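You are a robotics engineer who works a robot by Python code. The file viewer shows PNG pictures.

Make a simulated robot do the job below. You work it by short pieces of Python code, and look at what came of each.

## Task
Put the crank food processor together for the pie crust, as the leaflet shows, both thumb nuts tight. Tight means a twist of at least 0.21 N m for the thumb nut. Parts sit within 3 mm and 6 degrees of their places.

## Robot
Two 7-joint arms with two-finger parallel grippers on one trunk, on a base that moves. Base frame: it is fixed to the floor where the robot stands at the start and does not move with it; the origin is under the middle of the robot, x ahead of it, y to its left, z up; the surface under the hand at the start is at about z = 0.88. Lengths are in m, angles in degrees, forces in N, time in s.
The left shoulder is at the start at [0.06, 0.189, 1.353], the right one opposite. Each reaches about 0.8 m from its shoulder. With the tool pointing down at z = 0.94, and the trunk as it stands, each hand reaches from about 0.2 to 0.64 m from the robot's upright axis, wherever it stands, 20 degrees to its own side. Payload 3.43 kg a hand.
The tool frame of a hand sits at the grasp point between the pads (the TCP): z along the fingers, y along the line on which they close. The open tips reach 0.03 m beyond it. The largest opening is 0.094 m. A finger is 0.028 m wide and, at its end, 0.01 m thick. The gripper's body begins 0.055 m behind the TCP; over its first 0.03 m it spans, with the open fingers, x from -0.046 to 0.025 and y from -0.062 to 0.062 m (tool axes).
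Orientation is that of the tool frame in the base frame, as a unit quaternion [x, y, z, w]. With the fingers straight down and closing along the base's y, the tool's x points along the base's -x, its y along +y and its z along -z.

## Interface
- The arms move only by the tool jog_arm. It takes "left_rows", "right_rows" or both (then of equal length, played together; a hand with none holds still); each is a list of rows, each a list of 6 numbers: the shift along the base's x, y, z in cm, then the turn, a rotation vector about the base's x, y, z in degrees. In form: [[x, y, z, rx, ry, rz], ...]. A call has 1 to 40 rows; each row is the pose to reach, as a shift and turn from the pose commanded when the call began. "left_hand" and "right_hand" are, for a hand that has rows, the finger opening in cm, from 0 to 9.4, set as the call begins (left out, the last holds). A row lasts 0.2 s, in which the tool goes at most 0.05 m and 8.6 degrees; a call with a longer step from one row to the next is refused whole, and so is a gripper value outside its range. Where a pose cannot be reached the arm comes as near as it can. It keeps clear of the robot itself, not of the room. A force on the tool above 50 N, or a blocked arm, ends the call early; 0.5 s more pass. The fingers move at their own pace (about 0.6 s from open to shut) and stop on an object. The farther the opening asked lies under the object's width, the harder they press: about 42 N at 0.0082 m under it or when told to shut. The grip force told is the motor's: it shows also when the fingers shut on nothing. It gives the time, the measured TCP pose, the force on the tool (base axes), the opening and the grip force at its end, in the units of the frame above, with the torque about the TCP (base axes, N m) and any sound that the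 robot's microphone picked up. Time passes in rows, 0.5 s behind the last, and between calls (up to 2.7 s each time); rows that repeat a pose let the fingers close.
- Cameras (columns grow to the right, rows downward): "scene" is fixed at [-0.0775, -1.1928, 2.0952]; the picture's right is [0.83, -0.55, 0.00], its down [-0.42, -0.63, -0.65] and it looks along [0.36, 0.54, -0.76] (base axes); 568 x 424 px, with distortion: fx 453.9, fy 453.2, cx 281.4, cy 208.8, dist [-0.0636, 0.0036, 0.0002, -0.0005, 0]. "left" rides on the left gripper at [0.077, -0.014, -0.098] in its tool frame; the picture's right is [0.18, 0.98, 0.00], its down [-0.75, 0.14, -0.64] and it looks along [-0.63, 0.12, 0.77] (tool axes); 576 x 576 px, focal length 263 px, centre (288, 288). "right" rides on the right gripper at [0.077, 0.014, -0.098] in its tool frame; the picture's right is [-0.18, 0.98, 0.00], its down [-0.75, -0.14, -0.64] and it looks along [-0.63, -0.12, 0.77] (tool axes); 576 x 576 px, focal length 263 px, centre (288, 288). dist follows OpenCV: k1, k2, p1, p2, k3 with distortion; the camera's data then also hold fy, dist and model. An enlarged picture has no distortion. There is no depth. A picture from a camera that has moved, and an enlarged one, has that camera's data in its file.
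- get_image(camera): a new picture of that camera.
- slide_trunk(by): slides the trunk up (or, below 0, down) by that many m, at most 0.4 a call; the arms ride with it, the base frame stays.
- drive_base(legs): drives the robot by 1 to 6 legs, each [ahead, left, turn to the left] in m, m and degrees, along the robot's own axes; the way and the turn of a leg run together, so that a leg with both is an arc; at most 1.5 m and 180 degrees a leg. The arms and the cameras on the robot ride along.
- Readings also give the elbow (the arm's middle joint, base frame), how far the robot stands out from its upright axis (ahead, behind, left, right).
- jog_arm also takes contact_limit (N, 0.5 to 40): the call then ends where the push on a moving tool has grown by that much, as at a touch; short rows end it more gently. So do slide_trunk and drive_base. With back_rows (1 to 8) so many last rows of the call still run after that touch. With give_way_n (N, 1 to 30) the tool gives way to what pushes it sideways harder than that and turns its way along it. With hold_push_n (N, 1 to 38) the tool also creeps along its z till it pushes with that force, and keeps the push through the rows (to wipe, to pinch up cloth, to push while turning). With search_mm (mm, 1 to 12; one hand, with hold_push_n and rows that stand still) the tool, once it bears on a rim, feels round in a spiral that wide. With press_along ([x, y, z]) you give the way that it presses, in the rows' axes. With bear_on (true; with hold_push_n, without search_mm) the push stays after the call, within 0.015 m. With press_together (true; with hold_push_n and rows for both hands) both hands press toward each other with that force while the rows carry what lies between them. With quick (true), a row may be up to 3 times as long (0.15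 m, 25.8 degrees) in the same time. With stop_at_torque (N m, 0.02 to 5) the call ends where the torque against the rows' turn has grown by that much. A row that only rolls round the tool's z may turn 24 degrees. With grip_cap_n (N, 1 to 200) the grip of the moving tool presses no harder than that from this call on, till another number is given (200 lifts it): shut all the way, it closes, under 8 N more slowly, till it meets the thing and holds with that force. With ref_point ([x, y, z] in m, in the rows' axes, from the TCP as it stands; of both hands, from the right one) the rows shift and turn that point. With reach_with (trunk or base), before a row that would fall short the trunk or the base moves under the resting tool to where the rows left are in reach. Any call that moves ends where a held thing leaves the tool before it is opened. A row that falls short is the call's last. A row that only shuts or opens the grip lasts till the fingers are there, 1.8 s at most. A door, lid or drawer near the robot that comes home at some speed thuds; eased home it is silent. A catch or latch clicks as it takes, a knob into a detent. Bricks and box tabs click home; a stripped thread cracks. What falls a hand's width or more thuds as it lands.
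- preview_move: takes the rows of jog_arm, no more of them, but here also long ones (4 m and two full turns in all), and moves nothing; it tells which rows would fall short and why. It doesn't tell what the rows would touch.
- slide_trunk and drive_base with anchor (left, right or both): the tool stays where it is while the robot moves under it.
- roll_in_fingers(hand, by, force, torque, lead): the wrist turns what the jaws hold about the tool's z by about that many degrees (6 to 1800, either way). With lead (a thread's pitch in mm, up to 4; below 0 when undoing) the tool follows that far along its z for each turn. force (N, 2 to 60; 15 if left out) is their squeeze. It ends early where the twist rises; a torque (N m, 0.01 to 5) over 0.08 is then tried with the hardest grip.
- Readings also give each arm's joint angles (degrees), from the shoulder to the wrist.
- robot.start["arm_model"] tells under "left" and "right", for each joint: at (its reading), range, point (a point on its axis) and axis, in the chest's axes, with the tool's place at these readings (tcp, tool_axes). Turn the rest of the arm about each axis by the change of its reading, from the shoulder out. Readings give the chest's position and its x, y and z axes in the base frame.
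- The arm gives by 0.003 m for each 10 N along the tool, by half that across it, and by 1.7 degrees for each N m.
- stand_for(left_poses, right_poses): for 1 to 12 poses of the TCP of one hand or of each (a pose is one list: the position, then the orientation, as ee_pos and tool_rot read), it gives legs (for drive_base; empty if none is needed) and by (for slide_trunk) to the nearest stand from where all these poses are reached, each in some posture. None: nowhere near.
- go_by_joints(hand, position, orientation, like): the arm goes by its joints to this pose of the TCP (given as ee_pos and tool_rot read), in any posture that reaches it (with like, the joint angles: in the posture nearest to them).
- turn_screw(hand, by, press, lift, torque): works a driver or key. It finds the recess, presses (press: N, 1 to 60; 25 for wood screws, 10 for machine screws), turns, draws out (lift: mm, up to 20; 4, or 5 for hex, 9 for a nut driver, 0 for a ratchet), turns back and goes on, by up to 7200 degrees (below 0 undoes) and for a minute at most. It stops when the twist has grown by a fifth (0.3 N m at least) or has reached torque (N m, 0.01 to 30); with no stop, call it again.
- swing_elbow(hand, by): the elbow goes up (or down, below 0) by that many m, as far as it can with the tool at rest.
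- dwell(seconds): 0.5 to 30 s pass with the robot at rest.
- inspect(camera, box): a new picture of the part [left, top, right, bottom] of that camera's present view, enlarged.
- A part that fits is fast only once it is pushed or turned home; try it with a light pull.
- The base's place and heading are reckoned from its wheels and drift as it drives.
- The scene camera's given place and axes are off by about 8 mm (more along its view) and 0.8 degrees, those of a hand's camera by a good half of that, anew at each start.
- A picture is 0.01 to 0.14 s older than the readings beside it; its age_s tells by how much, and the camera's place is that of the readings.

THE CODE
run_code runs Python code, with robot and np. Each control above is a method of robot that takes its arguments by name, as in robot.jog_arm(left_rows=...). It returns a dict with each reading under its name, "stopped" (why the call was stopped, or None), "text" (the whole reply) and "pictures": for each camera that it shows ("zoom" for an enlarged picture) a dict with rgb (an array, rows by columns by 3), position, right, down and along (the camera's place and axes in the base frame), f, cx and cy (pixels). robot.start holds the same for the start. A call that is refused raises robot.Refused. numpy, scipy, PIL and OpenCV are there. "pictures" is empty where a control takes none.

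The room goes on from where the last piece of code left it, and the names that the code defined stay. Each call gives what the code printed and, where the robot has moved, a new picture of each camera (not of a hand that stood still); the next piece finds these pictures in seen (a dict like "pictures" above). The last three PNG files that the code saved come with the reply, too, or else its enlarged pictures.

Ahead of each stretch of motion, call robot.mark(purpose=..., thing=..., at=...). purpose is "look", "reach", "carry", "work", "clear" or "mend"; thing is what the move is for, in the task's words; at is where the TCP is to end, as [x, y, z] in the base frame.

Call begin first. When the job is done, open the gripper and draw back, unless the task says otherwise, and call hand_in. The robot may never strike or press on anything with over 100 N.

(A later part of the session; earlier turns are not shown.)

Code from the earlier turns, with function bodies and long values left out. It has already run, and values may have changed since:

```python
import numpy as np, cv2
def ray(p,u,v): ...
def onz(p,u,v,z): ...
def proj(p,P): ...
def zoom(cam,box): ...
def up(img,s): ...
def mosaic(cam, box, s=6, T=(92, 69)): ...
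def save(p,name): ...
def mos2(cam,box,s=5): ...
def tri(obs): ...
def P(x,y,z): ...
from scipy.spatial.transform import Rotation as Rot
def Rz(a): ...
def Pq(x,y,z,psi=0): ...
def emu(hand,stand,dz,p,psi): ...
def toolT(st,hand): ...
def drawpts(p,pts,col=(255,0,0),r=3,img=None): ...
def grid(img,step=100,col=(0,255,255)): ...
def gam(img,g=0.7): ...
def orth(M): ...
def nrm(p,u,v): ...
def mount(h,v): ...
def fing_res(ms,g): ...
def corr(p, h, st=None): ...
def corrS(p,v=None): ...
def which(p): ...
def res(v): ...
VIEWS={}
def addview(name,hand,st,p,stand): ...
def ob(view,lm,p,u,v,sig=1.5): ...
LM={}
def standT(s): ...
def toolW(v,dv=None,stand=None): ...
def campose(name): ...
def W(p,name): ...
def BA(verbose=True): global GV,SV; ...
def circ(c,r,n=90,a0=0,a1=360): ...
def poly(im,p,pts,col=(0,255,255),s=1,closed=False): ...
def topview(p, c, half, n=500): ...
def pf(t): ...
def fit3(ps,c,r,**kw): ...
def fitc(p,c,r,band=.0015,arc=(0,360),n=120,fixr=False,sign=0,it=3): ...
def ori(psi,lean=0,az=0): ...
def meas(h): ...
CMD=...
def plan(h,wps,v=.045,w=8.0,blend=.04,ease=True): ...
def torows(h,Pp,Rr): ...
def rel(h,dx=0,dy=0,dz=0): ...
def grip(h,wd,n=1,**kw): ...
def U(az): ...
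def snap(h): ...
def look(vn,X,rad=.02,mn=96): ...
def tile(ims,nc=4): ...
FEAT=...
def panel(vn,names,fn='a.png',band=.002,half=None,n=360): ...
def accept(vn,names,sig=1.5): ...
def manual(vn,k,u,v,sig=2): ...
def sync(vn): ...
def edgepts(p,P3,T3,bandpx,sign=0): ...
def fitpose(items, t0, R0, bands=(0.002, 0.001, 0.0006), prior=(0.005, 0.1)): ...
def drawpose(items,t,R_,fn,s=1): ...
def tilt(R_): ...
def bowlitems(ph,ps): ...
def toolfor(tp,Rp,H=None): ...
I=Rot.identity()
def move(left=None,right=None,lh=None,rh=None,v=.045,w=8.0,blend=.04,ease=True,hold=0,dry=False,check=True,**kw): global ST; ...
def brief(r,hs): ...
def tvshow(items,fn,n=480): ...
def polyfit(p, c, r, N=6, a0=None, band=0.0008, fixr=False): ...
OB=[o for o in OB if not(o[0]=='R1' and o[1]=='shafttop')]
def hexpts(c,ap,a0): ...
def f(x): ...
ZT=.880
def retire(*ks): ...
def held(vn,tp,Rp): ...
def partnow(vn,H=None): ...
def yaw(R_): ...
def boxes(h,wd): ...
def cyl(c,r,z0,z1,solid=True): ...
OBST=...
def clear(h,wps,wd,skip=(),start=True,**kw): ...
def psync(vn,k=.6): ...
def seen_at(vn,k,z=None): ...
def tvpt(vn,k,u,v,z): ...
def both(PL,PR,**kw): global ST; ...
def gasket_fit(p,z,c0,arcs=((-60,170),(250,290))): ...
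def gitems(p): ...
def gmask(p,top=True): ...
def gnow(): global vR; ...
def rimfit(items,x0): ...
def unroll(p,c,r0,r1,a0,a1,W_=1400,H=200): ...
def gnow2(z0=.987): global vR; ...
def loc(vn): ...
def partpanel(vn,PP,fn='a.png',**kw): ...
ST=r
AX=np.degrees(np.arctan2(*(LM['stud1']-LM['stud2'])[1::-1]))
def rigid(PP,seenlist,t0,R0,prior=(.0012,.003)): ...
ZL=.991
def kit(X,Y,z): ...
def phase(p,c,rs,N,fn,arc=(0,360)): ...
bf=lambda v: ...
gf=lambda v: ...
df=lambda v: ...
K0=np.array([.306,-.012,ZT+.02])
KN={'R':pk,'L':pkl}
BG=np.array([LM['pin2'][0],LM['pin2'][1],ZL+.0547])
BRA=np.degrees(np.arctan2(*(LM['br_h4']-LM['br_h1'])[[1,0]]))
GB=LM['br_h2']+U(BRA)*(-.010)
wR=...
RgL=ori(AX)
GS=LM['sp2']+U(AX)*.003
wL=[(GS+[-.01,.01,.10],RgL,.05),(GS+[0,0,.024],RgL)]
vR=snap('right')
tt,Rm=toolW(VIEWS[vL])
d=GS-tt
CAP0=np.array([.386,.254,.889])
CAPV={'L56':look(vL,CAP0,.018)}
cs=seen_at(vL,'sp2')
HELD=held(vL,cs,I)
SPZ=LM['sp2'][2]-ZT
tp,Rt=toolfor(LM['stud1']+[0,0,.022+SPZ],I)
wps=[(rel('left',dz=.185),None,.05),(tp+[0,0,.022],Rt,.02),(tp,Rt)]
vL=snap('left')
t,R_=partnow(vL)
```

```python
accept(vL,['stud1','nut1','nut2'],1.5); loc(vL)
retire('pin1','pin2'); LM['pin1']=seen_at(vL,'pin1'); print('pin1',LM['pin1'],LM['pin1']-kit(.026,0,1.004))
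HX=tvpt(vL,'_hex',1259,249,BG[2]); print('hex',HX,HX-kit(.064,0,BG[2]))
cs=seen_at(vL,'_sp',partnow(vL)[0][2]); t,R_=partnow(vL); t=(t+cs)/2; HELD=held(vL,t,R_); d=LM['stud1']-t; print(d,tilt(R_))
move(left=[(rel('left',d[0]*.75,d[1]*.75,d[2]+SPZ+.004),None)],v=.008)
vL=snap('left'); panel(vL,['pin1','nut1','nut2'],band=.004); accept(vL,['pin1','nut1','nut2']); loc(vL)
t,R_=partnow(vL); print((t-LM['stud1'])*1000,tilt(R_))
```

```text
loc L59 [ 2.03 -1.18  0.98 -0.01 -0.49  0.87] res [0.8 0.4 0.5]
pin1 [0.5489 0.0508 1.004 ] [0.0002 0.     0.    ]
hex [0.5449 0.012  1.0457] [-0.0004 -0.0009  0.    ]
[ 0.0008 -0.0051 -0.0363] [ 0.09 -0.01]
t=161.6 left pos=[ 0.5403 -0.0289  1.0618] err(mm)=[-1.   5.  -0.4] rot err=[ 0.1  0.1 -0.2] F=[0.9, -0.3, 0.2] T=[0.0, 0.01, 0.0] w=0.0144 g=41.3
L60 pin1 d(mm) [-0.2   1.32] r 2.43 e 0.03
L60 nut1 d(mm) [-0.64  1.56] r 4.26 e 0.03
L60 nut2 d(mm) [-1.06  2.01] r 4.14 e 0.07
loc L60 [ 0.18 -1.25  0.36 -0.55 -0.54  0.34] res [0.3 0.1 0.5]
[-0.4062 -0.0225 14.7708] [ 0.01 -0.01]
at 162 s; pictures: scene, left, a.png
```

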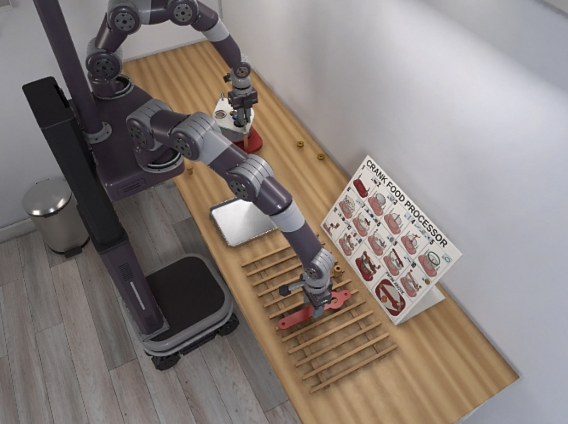

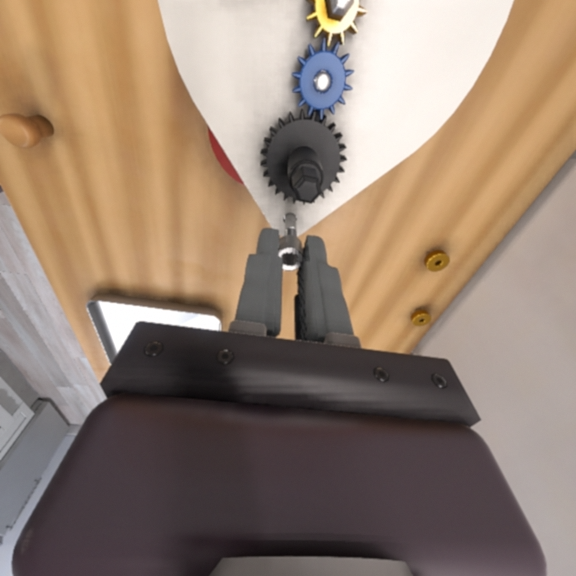

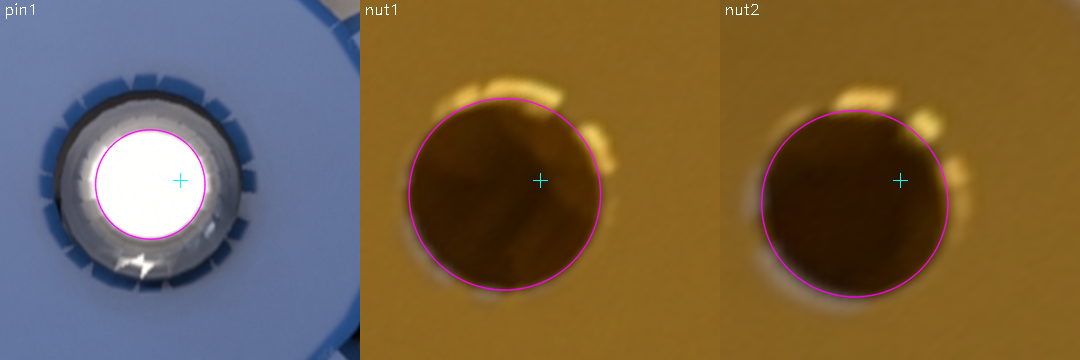

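```python
move(left=[(rel('left',.0002,0,-(t[2]-SPZ-ZL)+.0005),None)],v=.005,contact_limit=5)
vL=snap('left'); panel(vL,['pin1','nut1','nut2','stud1'],band=.004); accept(vL,['pin1','nut1','nut2']); loc(vL)
t,R_=partnow(vL); print((t-LM['stud1'])*1000,t[2]-SPZ-ZL,tilt(R_))
```

```text
t=164.0 left pos=[ 0.5414 -0.0285  1.0252] err(mm)=[-0.1  5.4  1. ] rot err=[ 0.1 -0.1 -0.1] F=[2.5, -0.1, 2.5] T=[0.05, 0.0, -0.02] w=0.0144 g=42.1
L61 pin1 d(mm) [-0.19  1.32] r 2.44 e 0.03
L61 nut1 d(mm) [-0.41  1.52] r 4.26 e 0.05
L61 nut2 d(mm) [-0.79  1.94] r 4.14 e 0.07
L61 stud1 d(mm) [-0.25  1.88] r 2.98 e 0.02
loc L61 [ 0.16 -1.28  0.26 -0.39 -0.27  0.07] res [0.2 0.3 0.5]
[ -0.1519   0.4773 -22.1098] 0.0016422634090972332 [-0.11 -0.  ]
at 164 s; pictures: scene, left, a.png
```

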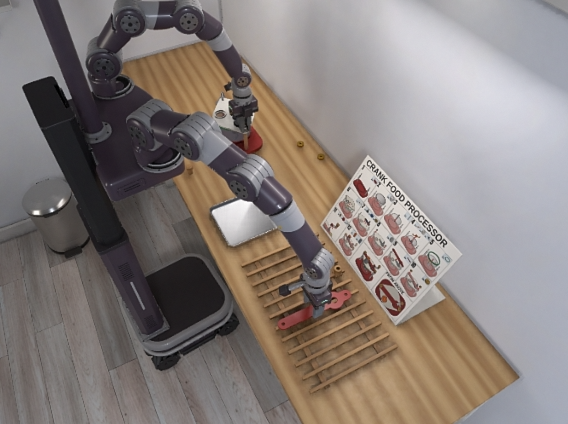

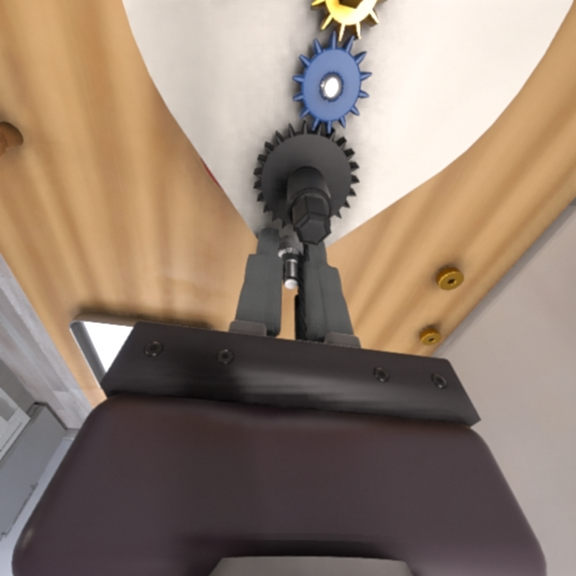

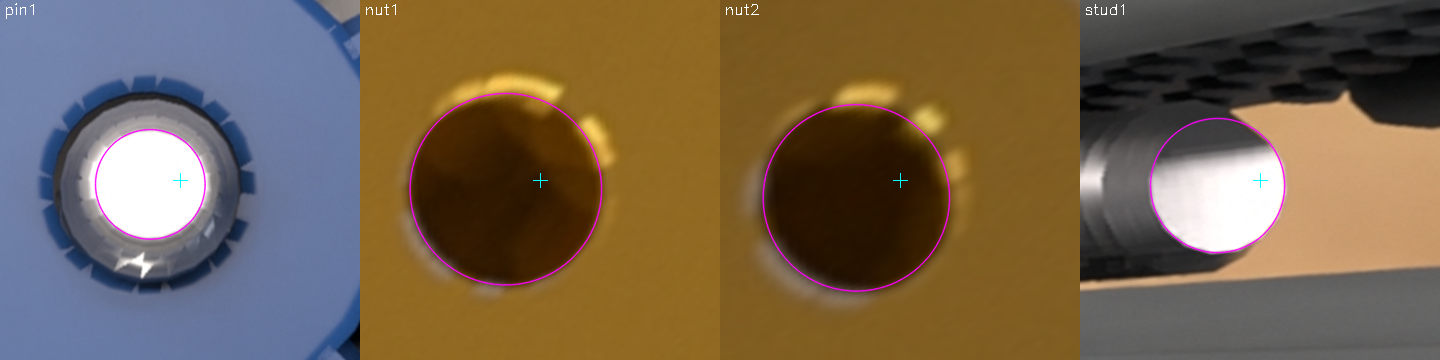

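```python
robot.mark(purpose='clear',thing='first grey spacer',at=[float(x) for x in rel('left',dz=.06)])
grip('left',2.8)
BL=np.array([-.0015,.003,0])
GS=LM['sp1']+U(AX)*.002; GS[2]=ZT+.0035+.03
wps=[(rel('left',dz=.078),None,.02),(GS-BL+[0,0,.185],RgL,.06),(GS-BL+[0,0,.024],RgL)]
clear('left',wps,.028)
robot.mark(purpose='reach',thing='second grey spacer',at=[float(x) for x in GS])
move(left=wps)
vL=snap('left'); panel(vL,['sp1','crankhex','tube'],band=.004); accept(vL,['sp1','crankhex','tube']); loc(vL)
tt,Rm=toolW(VIEWS[vL]); d=GS-tt; print(d)
CAPV[vL]=look(vL,CAP0,.018)
save(look('S',LM['stud1']-[0,0,.02],.04),'b.png')
```

```text
t=164.6 left pos=[ 0.5391 -0.0294  1.0234] err(mm)=[-2.4  4.5 -0.8] rot err=[ 0.2 -0.  -0.2] F=[0.7, -1.0, 0.4] T=[0.01, 0.01, 0.0] w=0.0285 g=0.0
clearance {'post1': (8, 'F2', 0.0), 'bowl': (31, 'f2', 0.0), 'lid': (11, 'f2', 0.0), 'biggear': (11, 'f1', 0.0)}
t=167.9 left pos=[0.4491 0.2902 0.9363] err(mm)=[-1.9  5.6 -1.2] rot err=[ 0.2  0.1 -0.1] F=[-0.3, 0.3, -0.7] T=[0.01, 0.0, 0.0] w=0.0285 g=0.0
L62 sp1 d(mm) [-1.47  1.63] r 7.67 e 0.07
L62 crankhex d(mm) [-0.83  1.27] r 12.36 e 0.04
L62 tube d(mm) [-1.28  1.7 ] r 20.88 e 0.13
loc L62 [ 1.31 -1.52 -0.12 -0.43  0.86  0.33] res [1.2 0.7 0.2]
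[-0.0008 -0.0017 -0.0224]
at 168 s; pictures: scene, left, a.png, b.png
```

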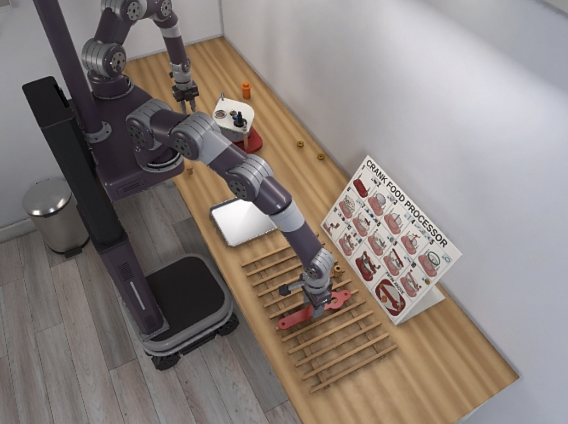

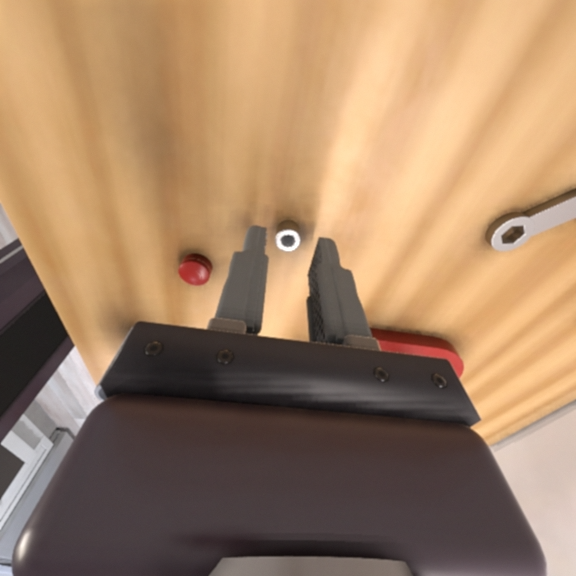

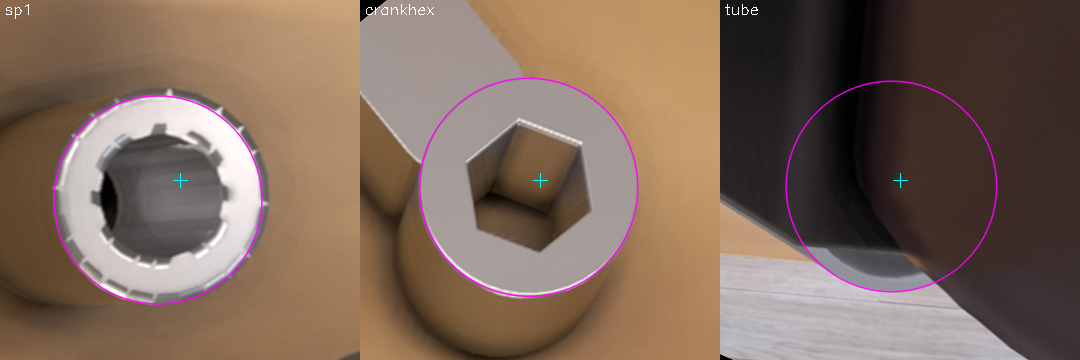

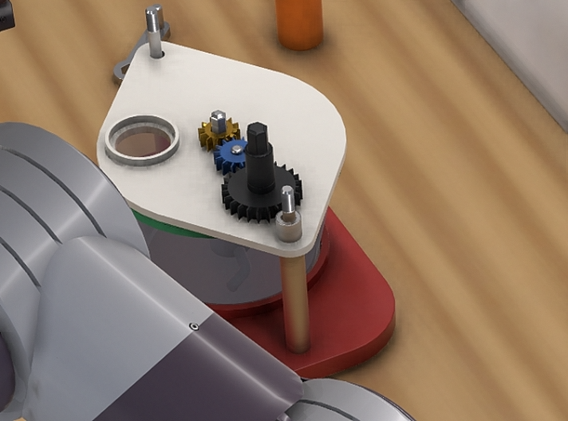

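```python
OB[:]=[o for o in OB if not(o[0]==vL and o[1]=='tube')]
move(left=[(rel('left',d[0]*.6,d[1]*.6,d[2]+.0005),None)],v=.012)
grip('left',0,2)
vL=snap('left'); panel(vL,['sp1','crankhex'],'a.png',band=.003); accept(vL,['crankhex']); accept(vL,['sp1'],4); loc(vL)
cs=seen_at(vL,'sp1'); print(cs,cs-LM['sp1']); HELD=held(vL,cs,I); print(HELD[0])
```

```text
t=169.1 left pos=[0.4503 0.2875 0.9155] err(mm)=[-0.3  3.9 -0.1] rot err=[ 0.3 -0.  -0.2] F=[0.0, -0.5, -0.3] T=[0.03, -0.03, 0.02] w=0.0285 g=0.1
t=169.9 left pos=[0.4501 0.2876 0.9158] err(mm)=[-0.5  4.   0.2] rot err=[ 0.3  0.1 -0.2] F=[0.0, -0.1, 0.2] T=[0.02, -0.04, 0.01] w=0.0146 g=42.0
L63 sp1 d(mm) [ 1.14 -0.3 ] r 7.52 e 0.1
L63 crankhex d(mm) [0.07 0.77] r 12.34 e 0.04
loc L63 [-0.76 -0.25  0.35  0.02 -0.67 -0.92] res [0.8 1.9]
[0.4501 0.2889 0.8928] [ 0.0004 -0.0008  0.    ]
[0.0008 0.0007 0.0227]
at 170 s; pictures: scene, left, a.png
```

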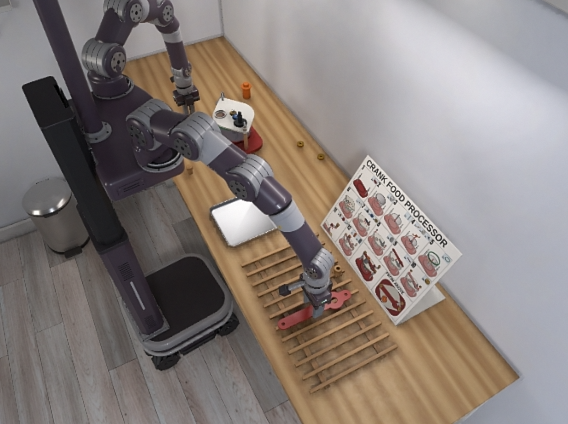

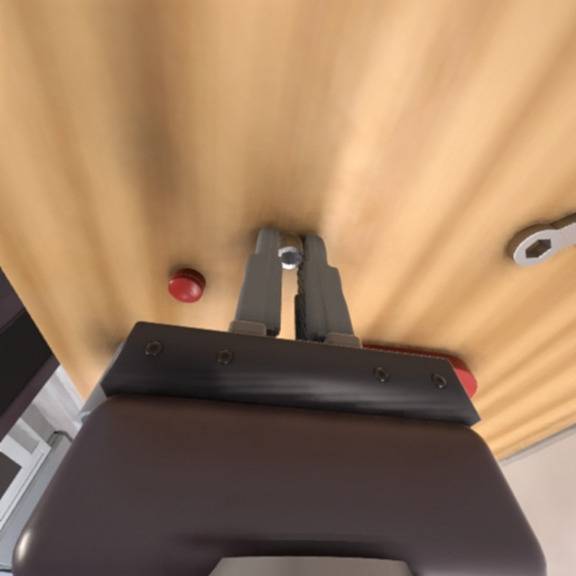

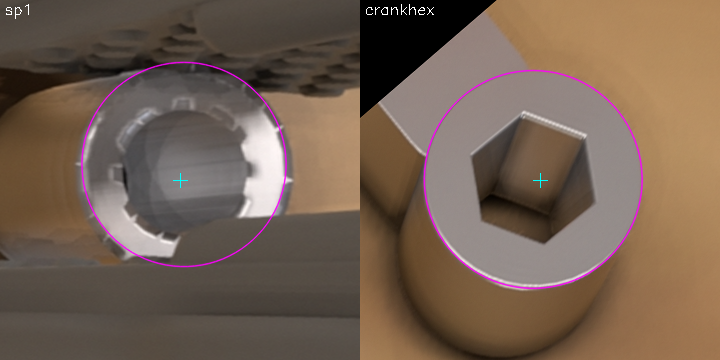

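```python
retire('sp1')
tp,Rt=toolfor(LM['stud2']+[0,0,.028+SPZ],I); print(tp,yaw(Rt),tilt(Rt))
robot.mark(purpose='carry',thing='second grey spacer',at=[float(tp[0]),float(tp[1]),1.027])
BL=np.array([-.001,.004,0])
wps=[(rel('left',dz=.17),None,.06),(tp-BL+[0,0,.018],Rt,.02),(tp-BL,Rt)]
clear('left',wps,.015)
move(left=wps)
vL=snap('left'); save(VIEWS[vL]['pic'],'h.png')
t,R_=partnow(vL); LM['_sp']=t
panel(vL,['stud2','_sp','crankhex','crankpin','pin1','tube','nut1'],band=.003)
```

```text
[0.5595 0.1803 1.091 ] 84.7343514822828 [-0.04  0.27]
clearance {'post2': (33, 'f2', 0.97)}
t=172.2 left pos=[0.5602 0.1815 1.0895] err(mm)=[-0.3  5.1 -1.5] rot err=[-0.   0.   0.1] F=[0.2, 0.7, 1.3] T=[0.04, -0.03, -0.01] w=0.0146 g=41.8
L64 stud2 d(mm) [0.37 0.89] r 3.0 e 0.0
L64 _sp d(mm) [-0.6  -0.14] r 7.31 e 0.04
L64 crankhex d(mm) [0.56 0.66] r 12.2 e 0.04
L64 crankpin d(mm) [2.56 2.84] r 2.53 e 0.14
L64 pin1 d(mm) [0.54 3.49] r 2.16 e 0.05
L64 tube d(mm) [0.36 1.09] r 20.95 e 0.06
L64 nut1 d(mm) [0.3  0.13] r 4.13 e 0.08
at 172 s; pictures: scene, left, h.png, a.png
```

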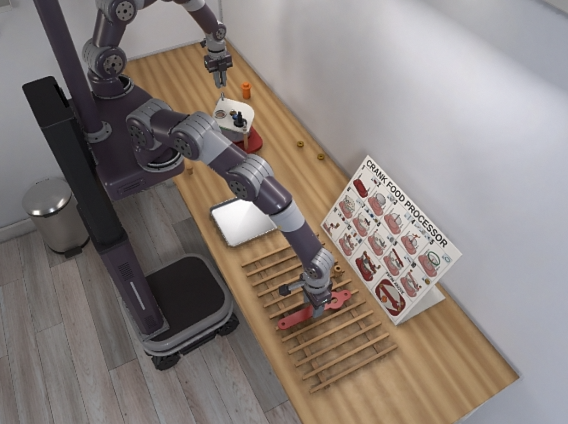

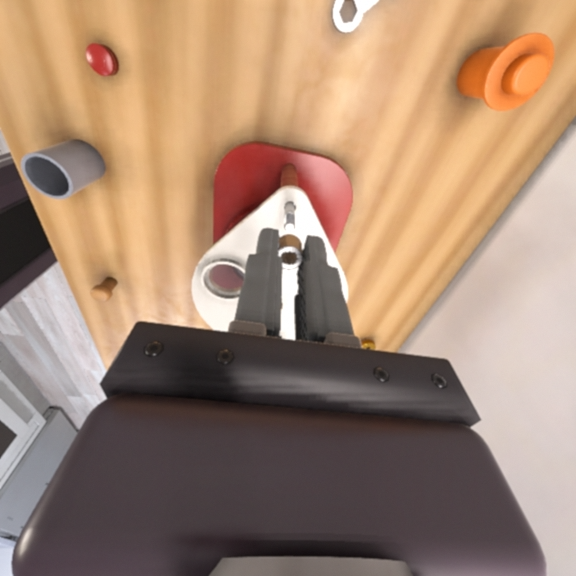

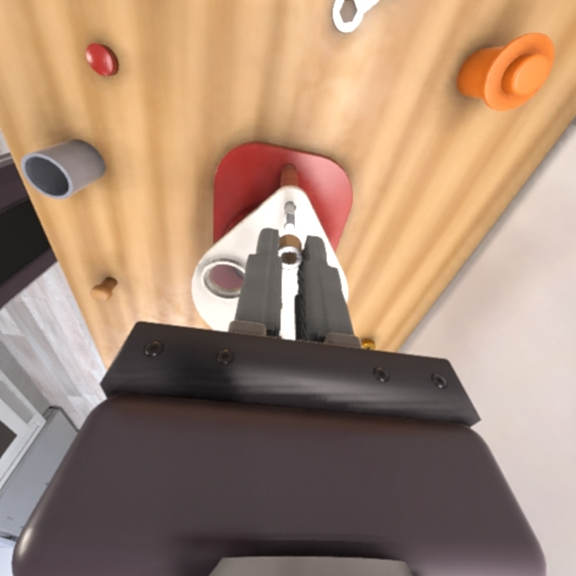

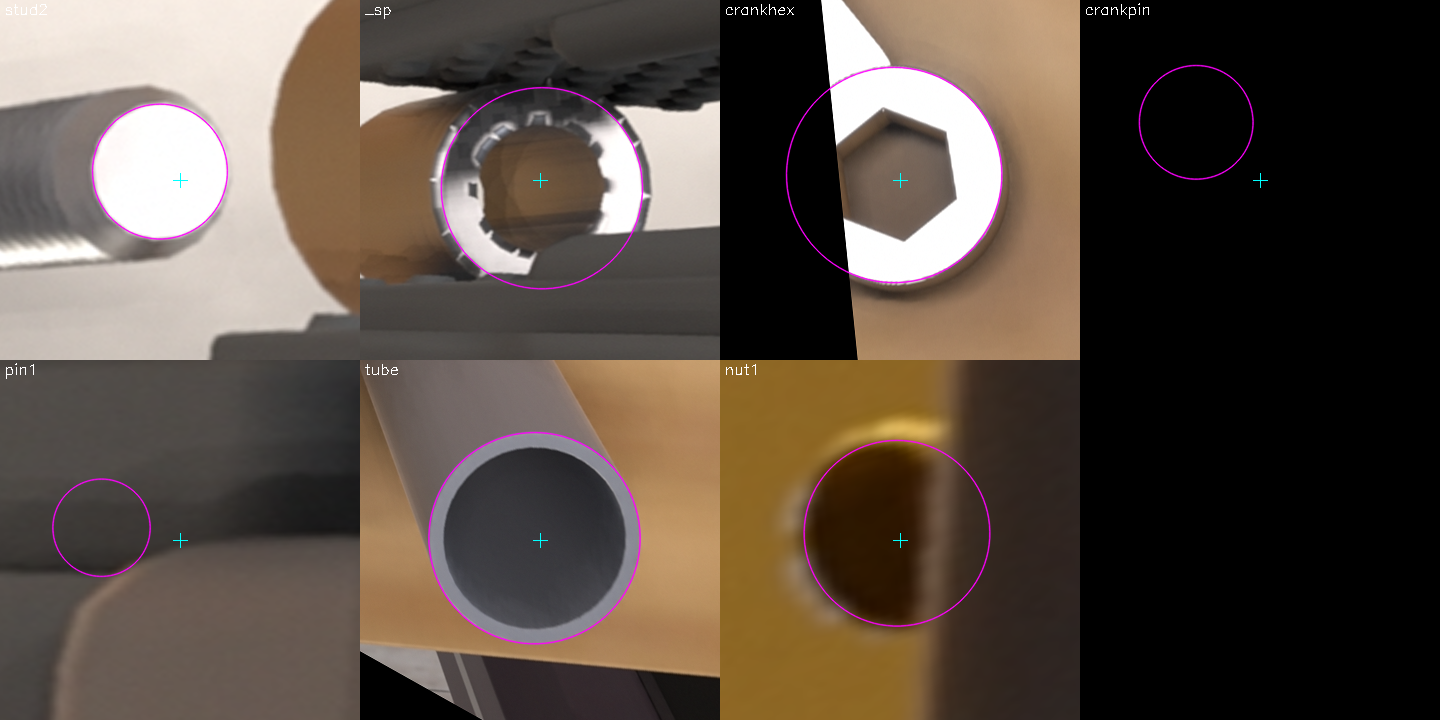

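```python
accept(vL,['stud2','tube'],1.5); accept(vL,['crankhex'],2.5); loc(vL)
CAPV[vL]=look(vL,CAP0,.018); PU0=np.array([.7235,.280,.93]); PUV={vL:look(vL,PU0,.04)}; KN[vL]=look(vL,K0,.03)
COLV={vL:look(vL,LM['collar'],.03)}
cs=seen_at(vL,'_sp',partnow(vL)[0][2]); t,R_=partnow(vL); t=(t+cs)/2; HELD=held(vL,t,R_); d=LM['stud2']-t; print(d,tilt(R_))
save(np.hstack([CAPV[vL]['rgb'],PUV[vL]['rgb'],COLV[vL]['rgb']]),'a.png')
```

```text
loc L64 [-0.34 -0.77  0.1  -0.05 -0.04  0.97] res [0.3 0.3 0.4]
[ 0.0002 -0.0008 -0.0395] [0.03 0.04]
at 172 s; pictures: a.png
```

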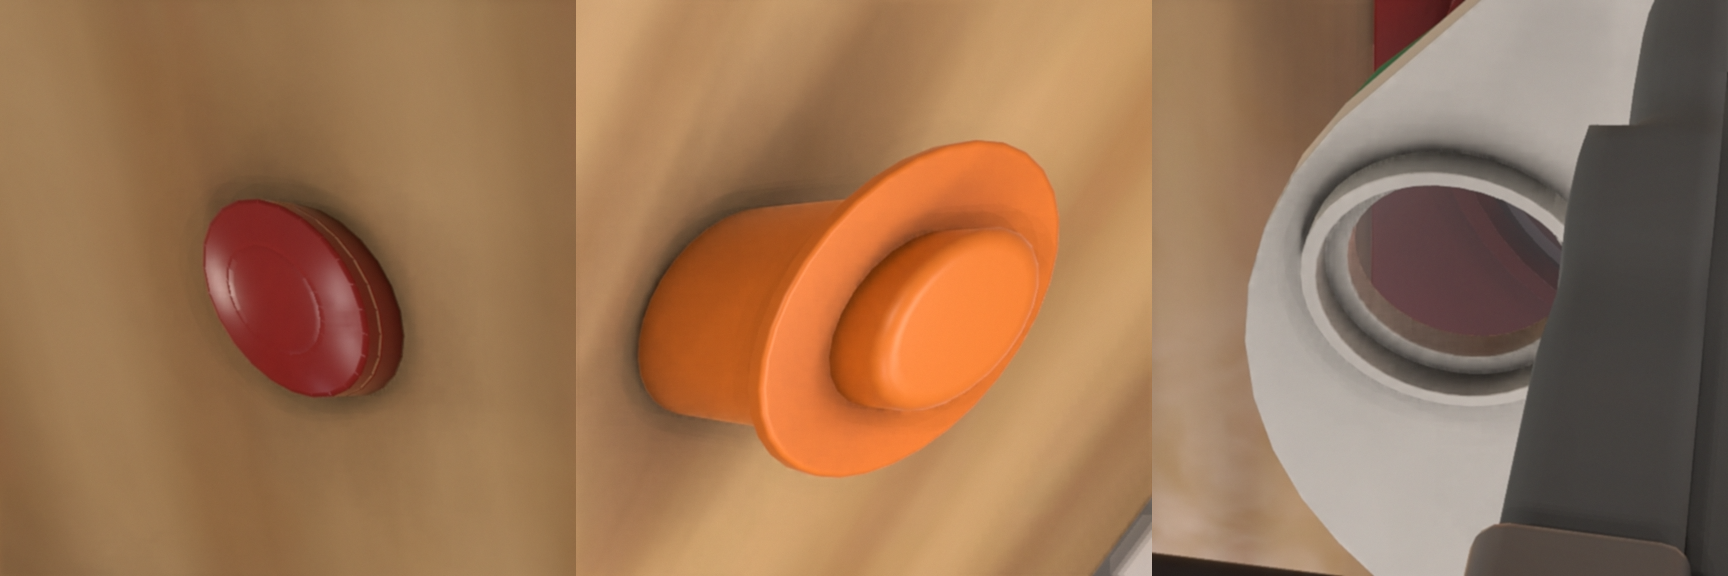

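```python
dz=-(t[2]-SPZ-ZL)
move(left=[(rel('left',.0001,-.0006,-.016),None,.003),(rel('left',.0001,-.0006,dz),None)],v=.005,contact_limit=5)
vL=snap('left'); panel(vL,['stud2','tube','crankhex'],band=.003); accept(vL,['stud2','tube']); loc(vL)
t,R_=partnow(vL); print((t-LM['stud2'])*1000,t[2]-SPZ-ZL,tilt(R_))
```

```text
t=175.5 left pos=[0.5594 0.1808 1.0275] err(mm)=[-1.2  5.  -0.1] rot err=[0.1 0.1 0.1] F=[-0.5, 1.7, -0.8] T=[0.06, 0.01, 0.03] w=0.0146 g=41.5
L65 stud2 d(mm) [-0.36  2.66] r 2.98 e 0.02
L65 tube d(mm) [-3.52  2.82] r 21.56 e 0.17
L65 crankhex d(mm) [-0.49  1.43] r 11.97 e 0.05
loc L65 [ 0.59 -3.84 -1.59 -0.11 -2.7   0.67] res [0.5 0.8]
[  0.6646  -3.3187 -25.0869] -0.0012938718968872331 [-0.12 -0.01]
at 176 s; pictures: scene, left, a.png
```

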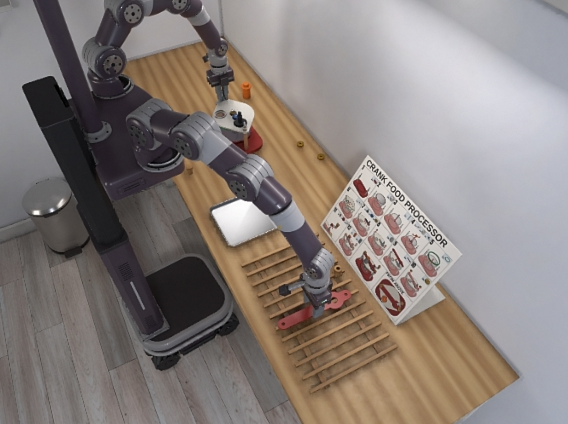

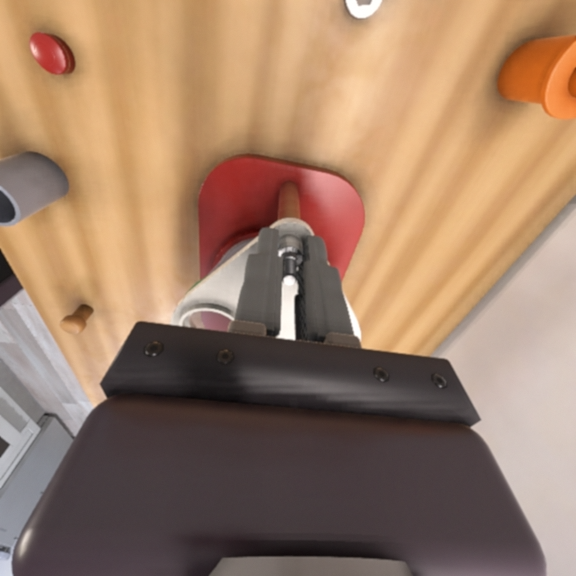

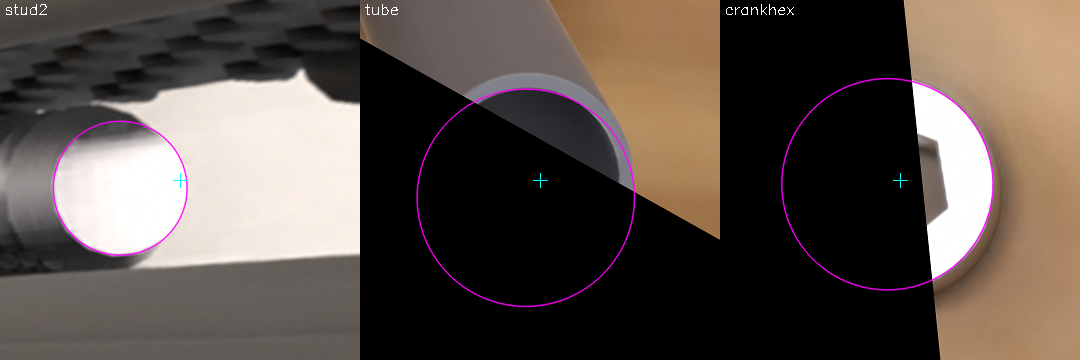

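```python
OB[:]=[o for o in OB if not(o[0]==vL)]; VIEWS[vL]['dv']=np.zeros(6)
print(ST['text'])
p59=W(VIEWS['L59']['pic'],'L59')
print('wall',[np.round(onz(p59,u,v,ZT),3) for u,v in [(575,128),(500,222),(410,340)]])
print('front',[np.round(onz(p59,u,v,ZT),3) for u,v in [(0,145),(98,362)]])
for k,h in (('nut1','right'),('nut2','right'),('nut1','left')):
    P_=LM[k]+[0,0,.02]; q=ori(0).as_quat()
    print(k,h,robot.stand_for(**{h+'_poses':[[*map(float,P_),*map(float,q)]]})['text'])
sp=robot.get_image(camera='scene')['pictures']['scene']; save(zoom('scene',[60,120,340,400]),'a.png')
```

```text
clock: 175.5
left_ee_pos: [0.5567, 0.1811, 1.0275]
left_tool_rot: [0.737, 0.676, 0.001, -0.003]
left_ft_force: [-0.5, 1.7, -0.8]
left_wrist_torque: [0.06, 0.01, 0.03]
left_width: 0.0146
left_gripper_force: 41.5
left_joint angles: [9.1, 40.2, 43.3, 71.1, -0.6, 25.3, -103.6]
left_elbow: [0.4108, 0.1559, 1.4606]
right_ee_pos: [0.3481, -0.7334, 0.948]
right_tool_rot: [0.054, 0.999, 0.001, 0.0]
right_ft_force: [-0.1, -0.3, 0.8]
right_wrist_torque: [0.01, -0.01, -0.02]
right_width: 0.0427
right_gripper_force: 0.0
right_joint angles: [67.5, 77.6, 18.5, 44.4, 0.1, 39.5, -61.2]
right_elbow: [0.2728, -0.5485, 1.338]
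left joints allow a turn about the tool's z of: [60.0, -270.0]
trunk travel left (down, up): [-0.929, 0.061]
robot x, y, heading: [0.0903, -0.0766, 0.1]
stands out: [0.518, 0.253, 0.358, 0.712]
chest position: [0.0915, -0.0759, 1.3579]
chest axes: [[1.0, 0.0013, -0.0015], [-0.0013, 1.0, 0.0011], [0.0015, -0.0011, 1.0]]
stops so far: 1
wall [array([0.824, 0.042, 0.88 ]), array([ 0.812, -0.062,  0.88 ]), array([ 0.792, -0.298,  0.88 ])]
front [array([ 0.236, -0.033,  0.88 ]), array([ 0.198, -0.429,  0.88 ])]
nut1 right legs: [[-0.075, 0.0, 0.0], [0.0, 0.0, 60.0]]
by: -0.2
nut2 right legs: None
by: None
nut1 left legs: [[0.0, 0.0, -90.0]]
by: -0.2
at 176 s; pictures: scene, a.png
```

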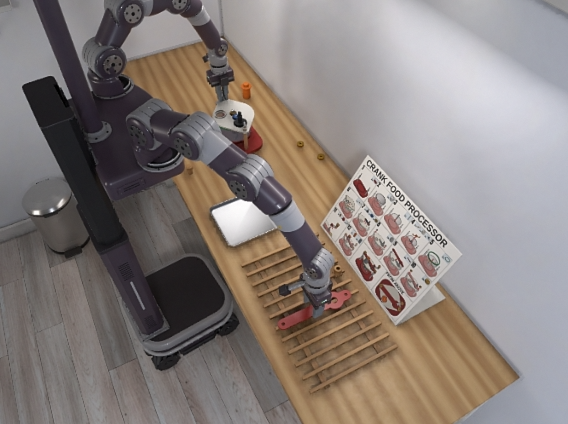

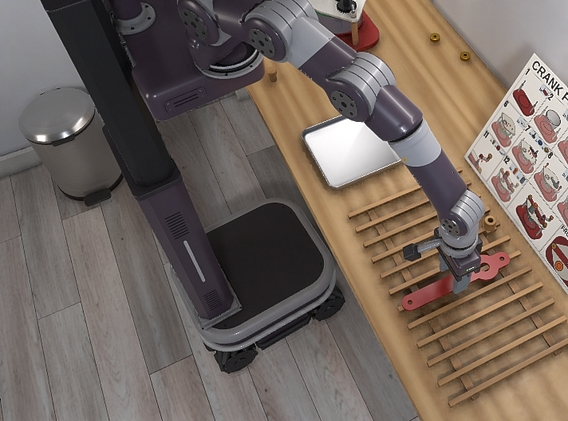

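```python
def nutgrasp(k,psi,L,off=.003,gap=.002):
    R_=ori(psi,L,psi); X=LM[k].copy(); X[2]=ZT+gap+.014*np.sin(np.radians(L))
    X=X+U(psi)*(off+.003*np.tan(np.radians(L)))
    return X-R_.apply([0,0,.03]),R_
def pv(h,wps):
    Pp=[CMD[h][0]]; rows=torows(h,[np.array(w[0]) for w in wps],[w[1] for w in wps])
    return robot.preview_move(**{h+'_rows':[[float(c) for c in r] for r in rows]})['text']
for psi in (-31.4,-1.4):
  for L in (14,16,18,20,22,24):
    P_,R_=nutgrasp('nut1',psi,L)
    print(psi,L,pv('left',[(rel('left',dz=.08),CMD['left'][1]),(np.array([.64,0,1.11]),R_),(P_+[-.02,.01,.1],R_),(P_,R_)])[:130])
for L in (10,12,14,16,18):
    P_,R_=nutgrasp('nut2',-4.7,L)
    print(L,pv('right',[(rel('right',dz=.1),CMD['right'][1]),(np.array([.45,-.35,1.05]),R_),(P_+[-.02,.0,.1],R_),(P_,R_)])[:130])
```

```text
-31.4 14 left hand would fall short: row 4 (row 4: the arm is stretched; short by 0.049 m and 0.0 degrees; the last pose is in reach with t
-31.4 16 left hand would fall short: row 4 (row 4: the arm is stretched; short by 0.036 m and 0.0 degrees; the last pose is in reach with t
-31.4 18 left hand would fall short: row 4 (row 4: the arm is stretched; short by 0.024 m and 0.0 degrees; the last pose is in reach with t
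-31.4 20 left hand would fall short: row 4 (row 4: the arm would meet the robot's body; short by 0.016 m and 0.0 degrees; the last pose is 
-31.4 22 left hand would fall short: row 4 (row 4: the arm is stretched; short by 0.006 m and 0.0 degrees; the last pose is in reach with t
-31.4 24 every row is in reach
-1.4 14 left hand would fall short: row 4 (row 4: the arm is stretched; short by 0.055 m and 0.0 degrees; the last pose is in reach with t
-1.4 16 left hand would fall short: row 4 (row 4: the arm is stretched; short by 0.045 m and 0.0 degrees; the last pose is in reach with t
-1.4 18 left hand would fall short: row 4 (row 4: the arm is stretched; short by 0.034 m and 0.0 degrees; the last pose is in reach with t
-1.4 20 left hand would fall short: row 4 (row 4: the arm would meet the robot's body; short by 0.025 m and 0.0 degrees; the last pose is 
-1.4 22 left hand would fall short: row 4 (row 4: the arm is stretched; short by 0.015 m and 0.0 degrees; the last pose is in reach with t
-1.4 24 left hand would fall short: row 4 (row 4: the arm is stretched; short by 0.009 m and 0.0 degrees; the last pose is in reach with t
10 right hand would fall short: row 4 (row 4: joint 6 at its end (1 is at the shoulder); short by 0.053 m and 0.0 degrees; the last p
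12 right hand would fall short: row 4 (row 4: the arm is stretched; short by 0.04 m and 0.0 degrees; the last pose is in reach with t
14 right hand would fall short: row 3, 4 (row 3: the arm can't take that pose from this posture; short by 0.162 m and 0.0 degrees; th
16 right hand would fall short: row 3, 4 (row 3: joint 5 at its end (1 is at the shoulder); short by 0.102 m and 0.0 degrees; the las
18 right hand would fall short: row 3, 4 (row 3: joint 5 at its end (1 is at the shoulder); short by 0.066 m and 0.0 degrees; the las
at 176 s; pictures: scene
```

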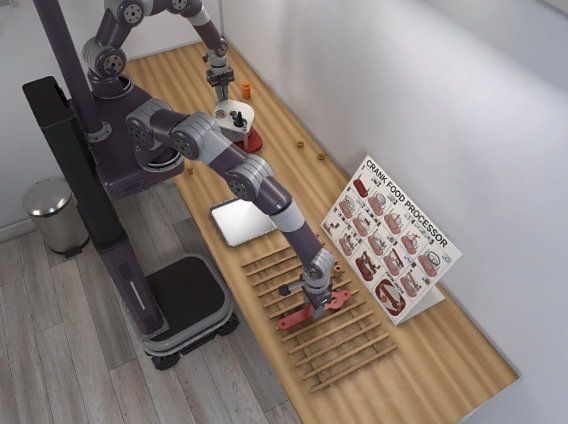

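```python
AM=robot.start['arm_model']
import json
print(json.dumps(AM['right'])[:3000])
print([k for k in robot.start.keys()])
print(robot.start['text'][:1500])
```

```text
{"at": [40.11, 19.06, 10.75, 111.42, -0.01, 38.78, -40.11], "range": [[-129.0, 129.0], [-18.0, 155.0], [-26.0, 95.0], [2.0, 147.0], [-164.0, 164.0], [-115.0, 55.0], [-172.0, 172.0]], "point": [[0.0585, -0.1879, -0.0994], [0.0584, -0.1879, 0.0006], [0.0979, -0.2211, 0.1507], [0.1811, -0.2913, 0.2714], [0.2433, -0.3437, 0.2258], [0.3315, -0.418, 0.0826], [0.3316, -0.418, 0.0126]], "axis": [[0.0012, -0.0007, -1.0], [0.6443, 0.7648, 0.0002], [0.6443, 0.7648, 0.0002], [0.6443, 0.7648, 0.0002], [0.48, -0.4041, -0.7787], [0.6442, 0.7649, 0.0001], [0.0011, -0.0008, -1.0]], "slides": [false, false, false, false, false, false, false], "tcp": [0.3318, -0.4181, -0.1224], "tool_axes": [[-1.0, -0.0001, -0.0011], [-0.0001, 1.0, -0.0008], [0.0011, -0.0008, -1.0]]}
['stopped', 'text', 'clock', 'left_ee_pos', 'left_tool_rot', 'left_ft_force', 'left_wrist_torque', 'left_width', 'left_gripper_force', 'left_joint angles', 'left_elbow', 'right_ee_pos', 'right_tool_rot', 'right_ft_force', 'right_wrist_torque', 'right_width', 'right_gripper_force', 'right_joint angles', 'right_elbow', 'trunk travel left (down, up)', 'robot x, y, heading', 'stands out', 'chest position', 'chest axes', 'pictures', 'arm_model']
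clock: 0.0
left_ee_pos: [0.3802, 0.1638, 1.2073]
left_tool_rot: [0.0, 1.0, 0.0, 0.0]
left_ft_force: [0.5, -0.5, 0.1]
left_wrist_torque: [-0.02, -0.01, -0.02]
left_width: 0.0941
left_gripper_force: 0.1
left_joint angles: [-4.3, 12.8, 18.9, 116.7, 0.1, 31.6, 4.2]
left_elbow: [0.2077, 0.1789, 1.6241]
right_ee_pos: [0.3339, -0.4188, 1.2285]
right_tool_rot: [0.0, 1.0, 0.0, -0.001]
right_ft_force: [0.5, -0.2, 0.5]
right_wrist_torque: [0.0, 0.01, -0.02]
right_width: 0.0941
right_gripper_force: 0.1
right_joint angles: [40.1, 19.1, 10.7, 111.4, 0.0, 38.8, -40.1]
right_elbow: [0.1815, -0.2915, 1.6256]
trunk travel left (down, up): [-0.925, 0.065]
robot x, y, heading: [0.0006, -0.0002, -0.2]
stands out: [0.426, 0.23, 0.258, 0.482]
chest position: [0.0015, -0.001, 1.3538]
chest axes: [[1.0, 0.0, -0.0012], [0.0, 1.0, 0.0007], [0.0012, -0.0007, 1.0]]
at 176 s; pictures: none, as the robot has not moved
```

```python
OBST['sp_a']=cyl(LM['stud1'],.0078,ZL,ZL+.013); OBST['sp_b']=cyl(LM['stud2'],.0078,ZL,ZL+.013)
OBST['nut2']=cyl(LM['nut2'],.014,ZT,ZT+.013)
OBST['wall']=np.array([[.8185+(y)*.092,y,z] for y in np.arange(-.4,.45,.01) for z in np.arange(.88,1.3,.01)])
OBST['baseplate']=np.array([kit(X,Y,ZT+.014) for X in np.arange(-.125,.126,.005) for Y in np.arange(-.085,.086,.005)])
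for L in (25,26,27):
    GN,RN=nutgrasp('nut1',-31.4,L,off=.003,gap=.0022); zt=RN.apply([0,0,1])
    wps=[(rel('left',dz=.055),None,.02),(np.array([.66,.06,1.10]),ori(-55,12,-40),.06),(GN-zt*.03+[-.01,.005,.10],RN,.04),(GN-zt*.028,RN,.005),(GN,RN)]
    print(L,GN); clear('left',wps,.04,skip=('post2','sp_b')); move(left=wps,dry=True)
```

```text
25 [ 0.7315 -0.1097  0.9153]
clearance {'bowl': (28, 'f2', 0.0), 'lid': (12, 'cam', 0.97), 'post1': (20, 'cam', 0.9), 'biggear': (24, 'cam', 0.95), 'sp_a': (22, 'cam', 0.94), 'wall': (32, 'body', 0.98)}
15 rows every row is in reach
26 [ 0.7311 -0.1095  0.9153]
clearance {'bowl': (26, 'cam', 0.95), 'lid': (10, 'cam', 0.95), 'post1': (17, 'cam', 0.9), 'biggear': (21, 'cam', 0.94), 'sp_a': (19, 'cam', 0.94), 'wall': (34, 'body', 0.98)}
15 rows every row is in reach
27 [ 0.7308 -0.1093  0.9153]
clearance {'bowl': (24, 'cam', 0.95), 'lid': (7, 'cam', 0.95), 'post1': (15, 'cam', 0.9), 'biggear': (17, 'cam', 0.94), 'sp_a': (16, 'cam', 0.94)}
15 rows every row is in reach
at 176 s; pictures: scene
```

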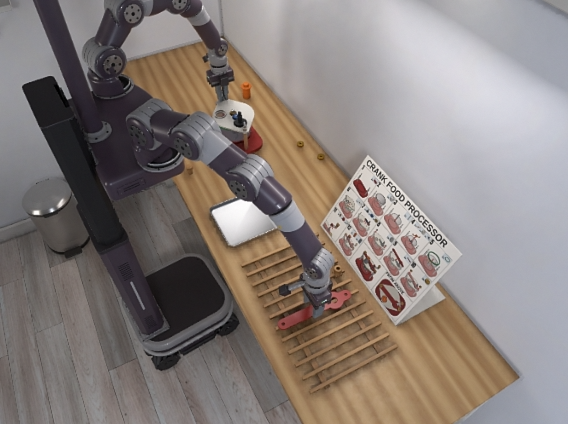

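```python
vR=snap('right'); panel(vR,['br_h1','br_h2','br_h3'],'b.png',band=.004); accept(vR,['br_h1','br_h2','br_h3']); loc(vR)
tt,Rm=toolW(VIEWS[vR]); d=GB-tt; print(d,yaw(Rot.from_matrix(Rm)),BRA+180)
robot.mark(purpose='clear',thing='second grey spacer',at=[.545,.305,1.09])
grip('left',4.0)
WL=np.array([.548,.305,1.09]); RW=ori(-88,15,-88)
wL=[(rel('left',dz=.05),None,.015),(WL,RW)]
clear('left',wL,.04,skip=('post2','sp_b'))
move(left=wL)
vR=snap('right'); panel(vR,['br_h1','br_h2','br_h3'],'b.png',band=.004); accept(vR,['br_h1','br_h2','br_h3']); loc(vR)
tt,Rm=toolW(VIEWS[vR]); d=GB-tt; print(d,yaw(Rot.from_matrix(Rm)),BRA+180)
vL=snap('left'); panel(vL,['stud2','stud1','tube','pin1','shaft','crankhex'],band=.004)
```

```text
R66 br_h1 d(mm) [0.53 1.33] r 4.89 e 0.04
R66 br_h2 d(mm) [0.48 1.4 ] r 6.43 e 0.05
R66 br_h3 d(mm) [0.19 1.41] r 9.87 e 0.05
loc R66 [-0.5  -1.31  0.18 -0.2  -0.06 -0.08] res [0.  0.5 0.4]
[ 0.      0.0005 -0.0215] 173.6299457918859 173.701733976808
t=176.1 left pos=[0.5604 0.1791 1.0274] err(mm)=[-0.2  3.3 -0.2] rot err=[ 0.1  0.  -0. ] F=[-0.6, -0.2, -0.6] T=[0.0, -0.01, 0.0] w=0.0398 g=0.0
clearance {'bowl': (28, 'f2', 0.0), 'lid': (15, 'f1', 0.0)}
t=177.9 left pos=[0.5453 0.3081 1.0882] err(mm)=[-2.7  3.1 -1.8] rot err=[ 0.   0.3 -0.1] F=[0.3, -0.6, -0.4] T=[-0.01, 0.0, 0.03] w=0.0398 g=0.1
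R67 br_h1 d(mm) [0.66 1.18] r 4.87 e 0.04
R67 br_h2 d(mm) [0.51 1.3 ] r 6.43 e 0.06
R67 br_h3 d(mm) [0.19 1.32] r 9.86 e 0.03
loc R67 [-0.62 -1.18  0.3  -0.19 -0.04 -0.21] res [0.1 0.5 0.4]
[ 0.0001  0.0002 -0.0217] 173.61975592036737 173.701733976808
L68 stud2 d(mm) [-1.14  0.09] r 2.94 e 0.04
L68 stud1 d(mm) [-0.42  3.86] r 2.99 e 0.21
L68 tube d(mm) [-1.26 -0.02] r 20.94 e 0.06
L68 pin1 d(mm) [1.92 4.28] r 2.52 e 0.09
L68 shaft d(mm) [3.23 4.59] r 2.76 e 0.09
L68 crankhex d(mm) [-1.08 -0.02] r 12.22 e 0.05
at 178 s; pictures: scene, left, b.png, a.png
```

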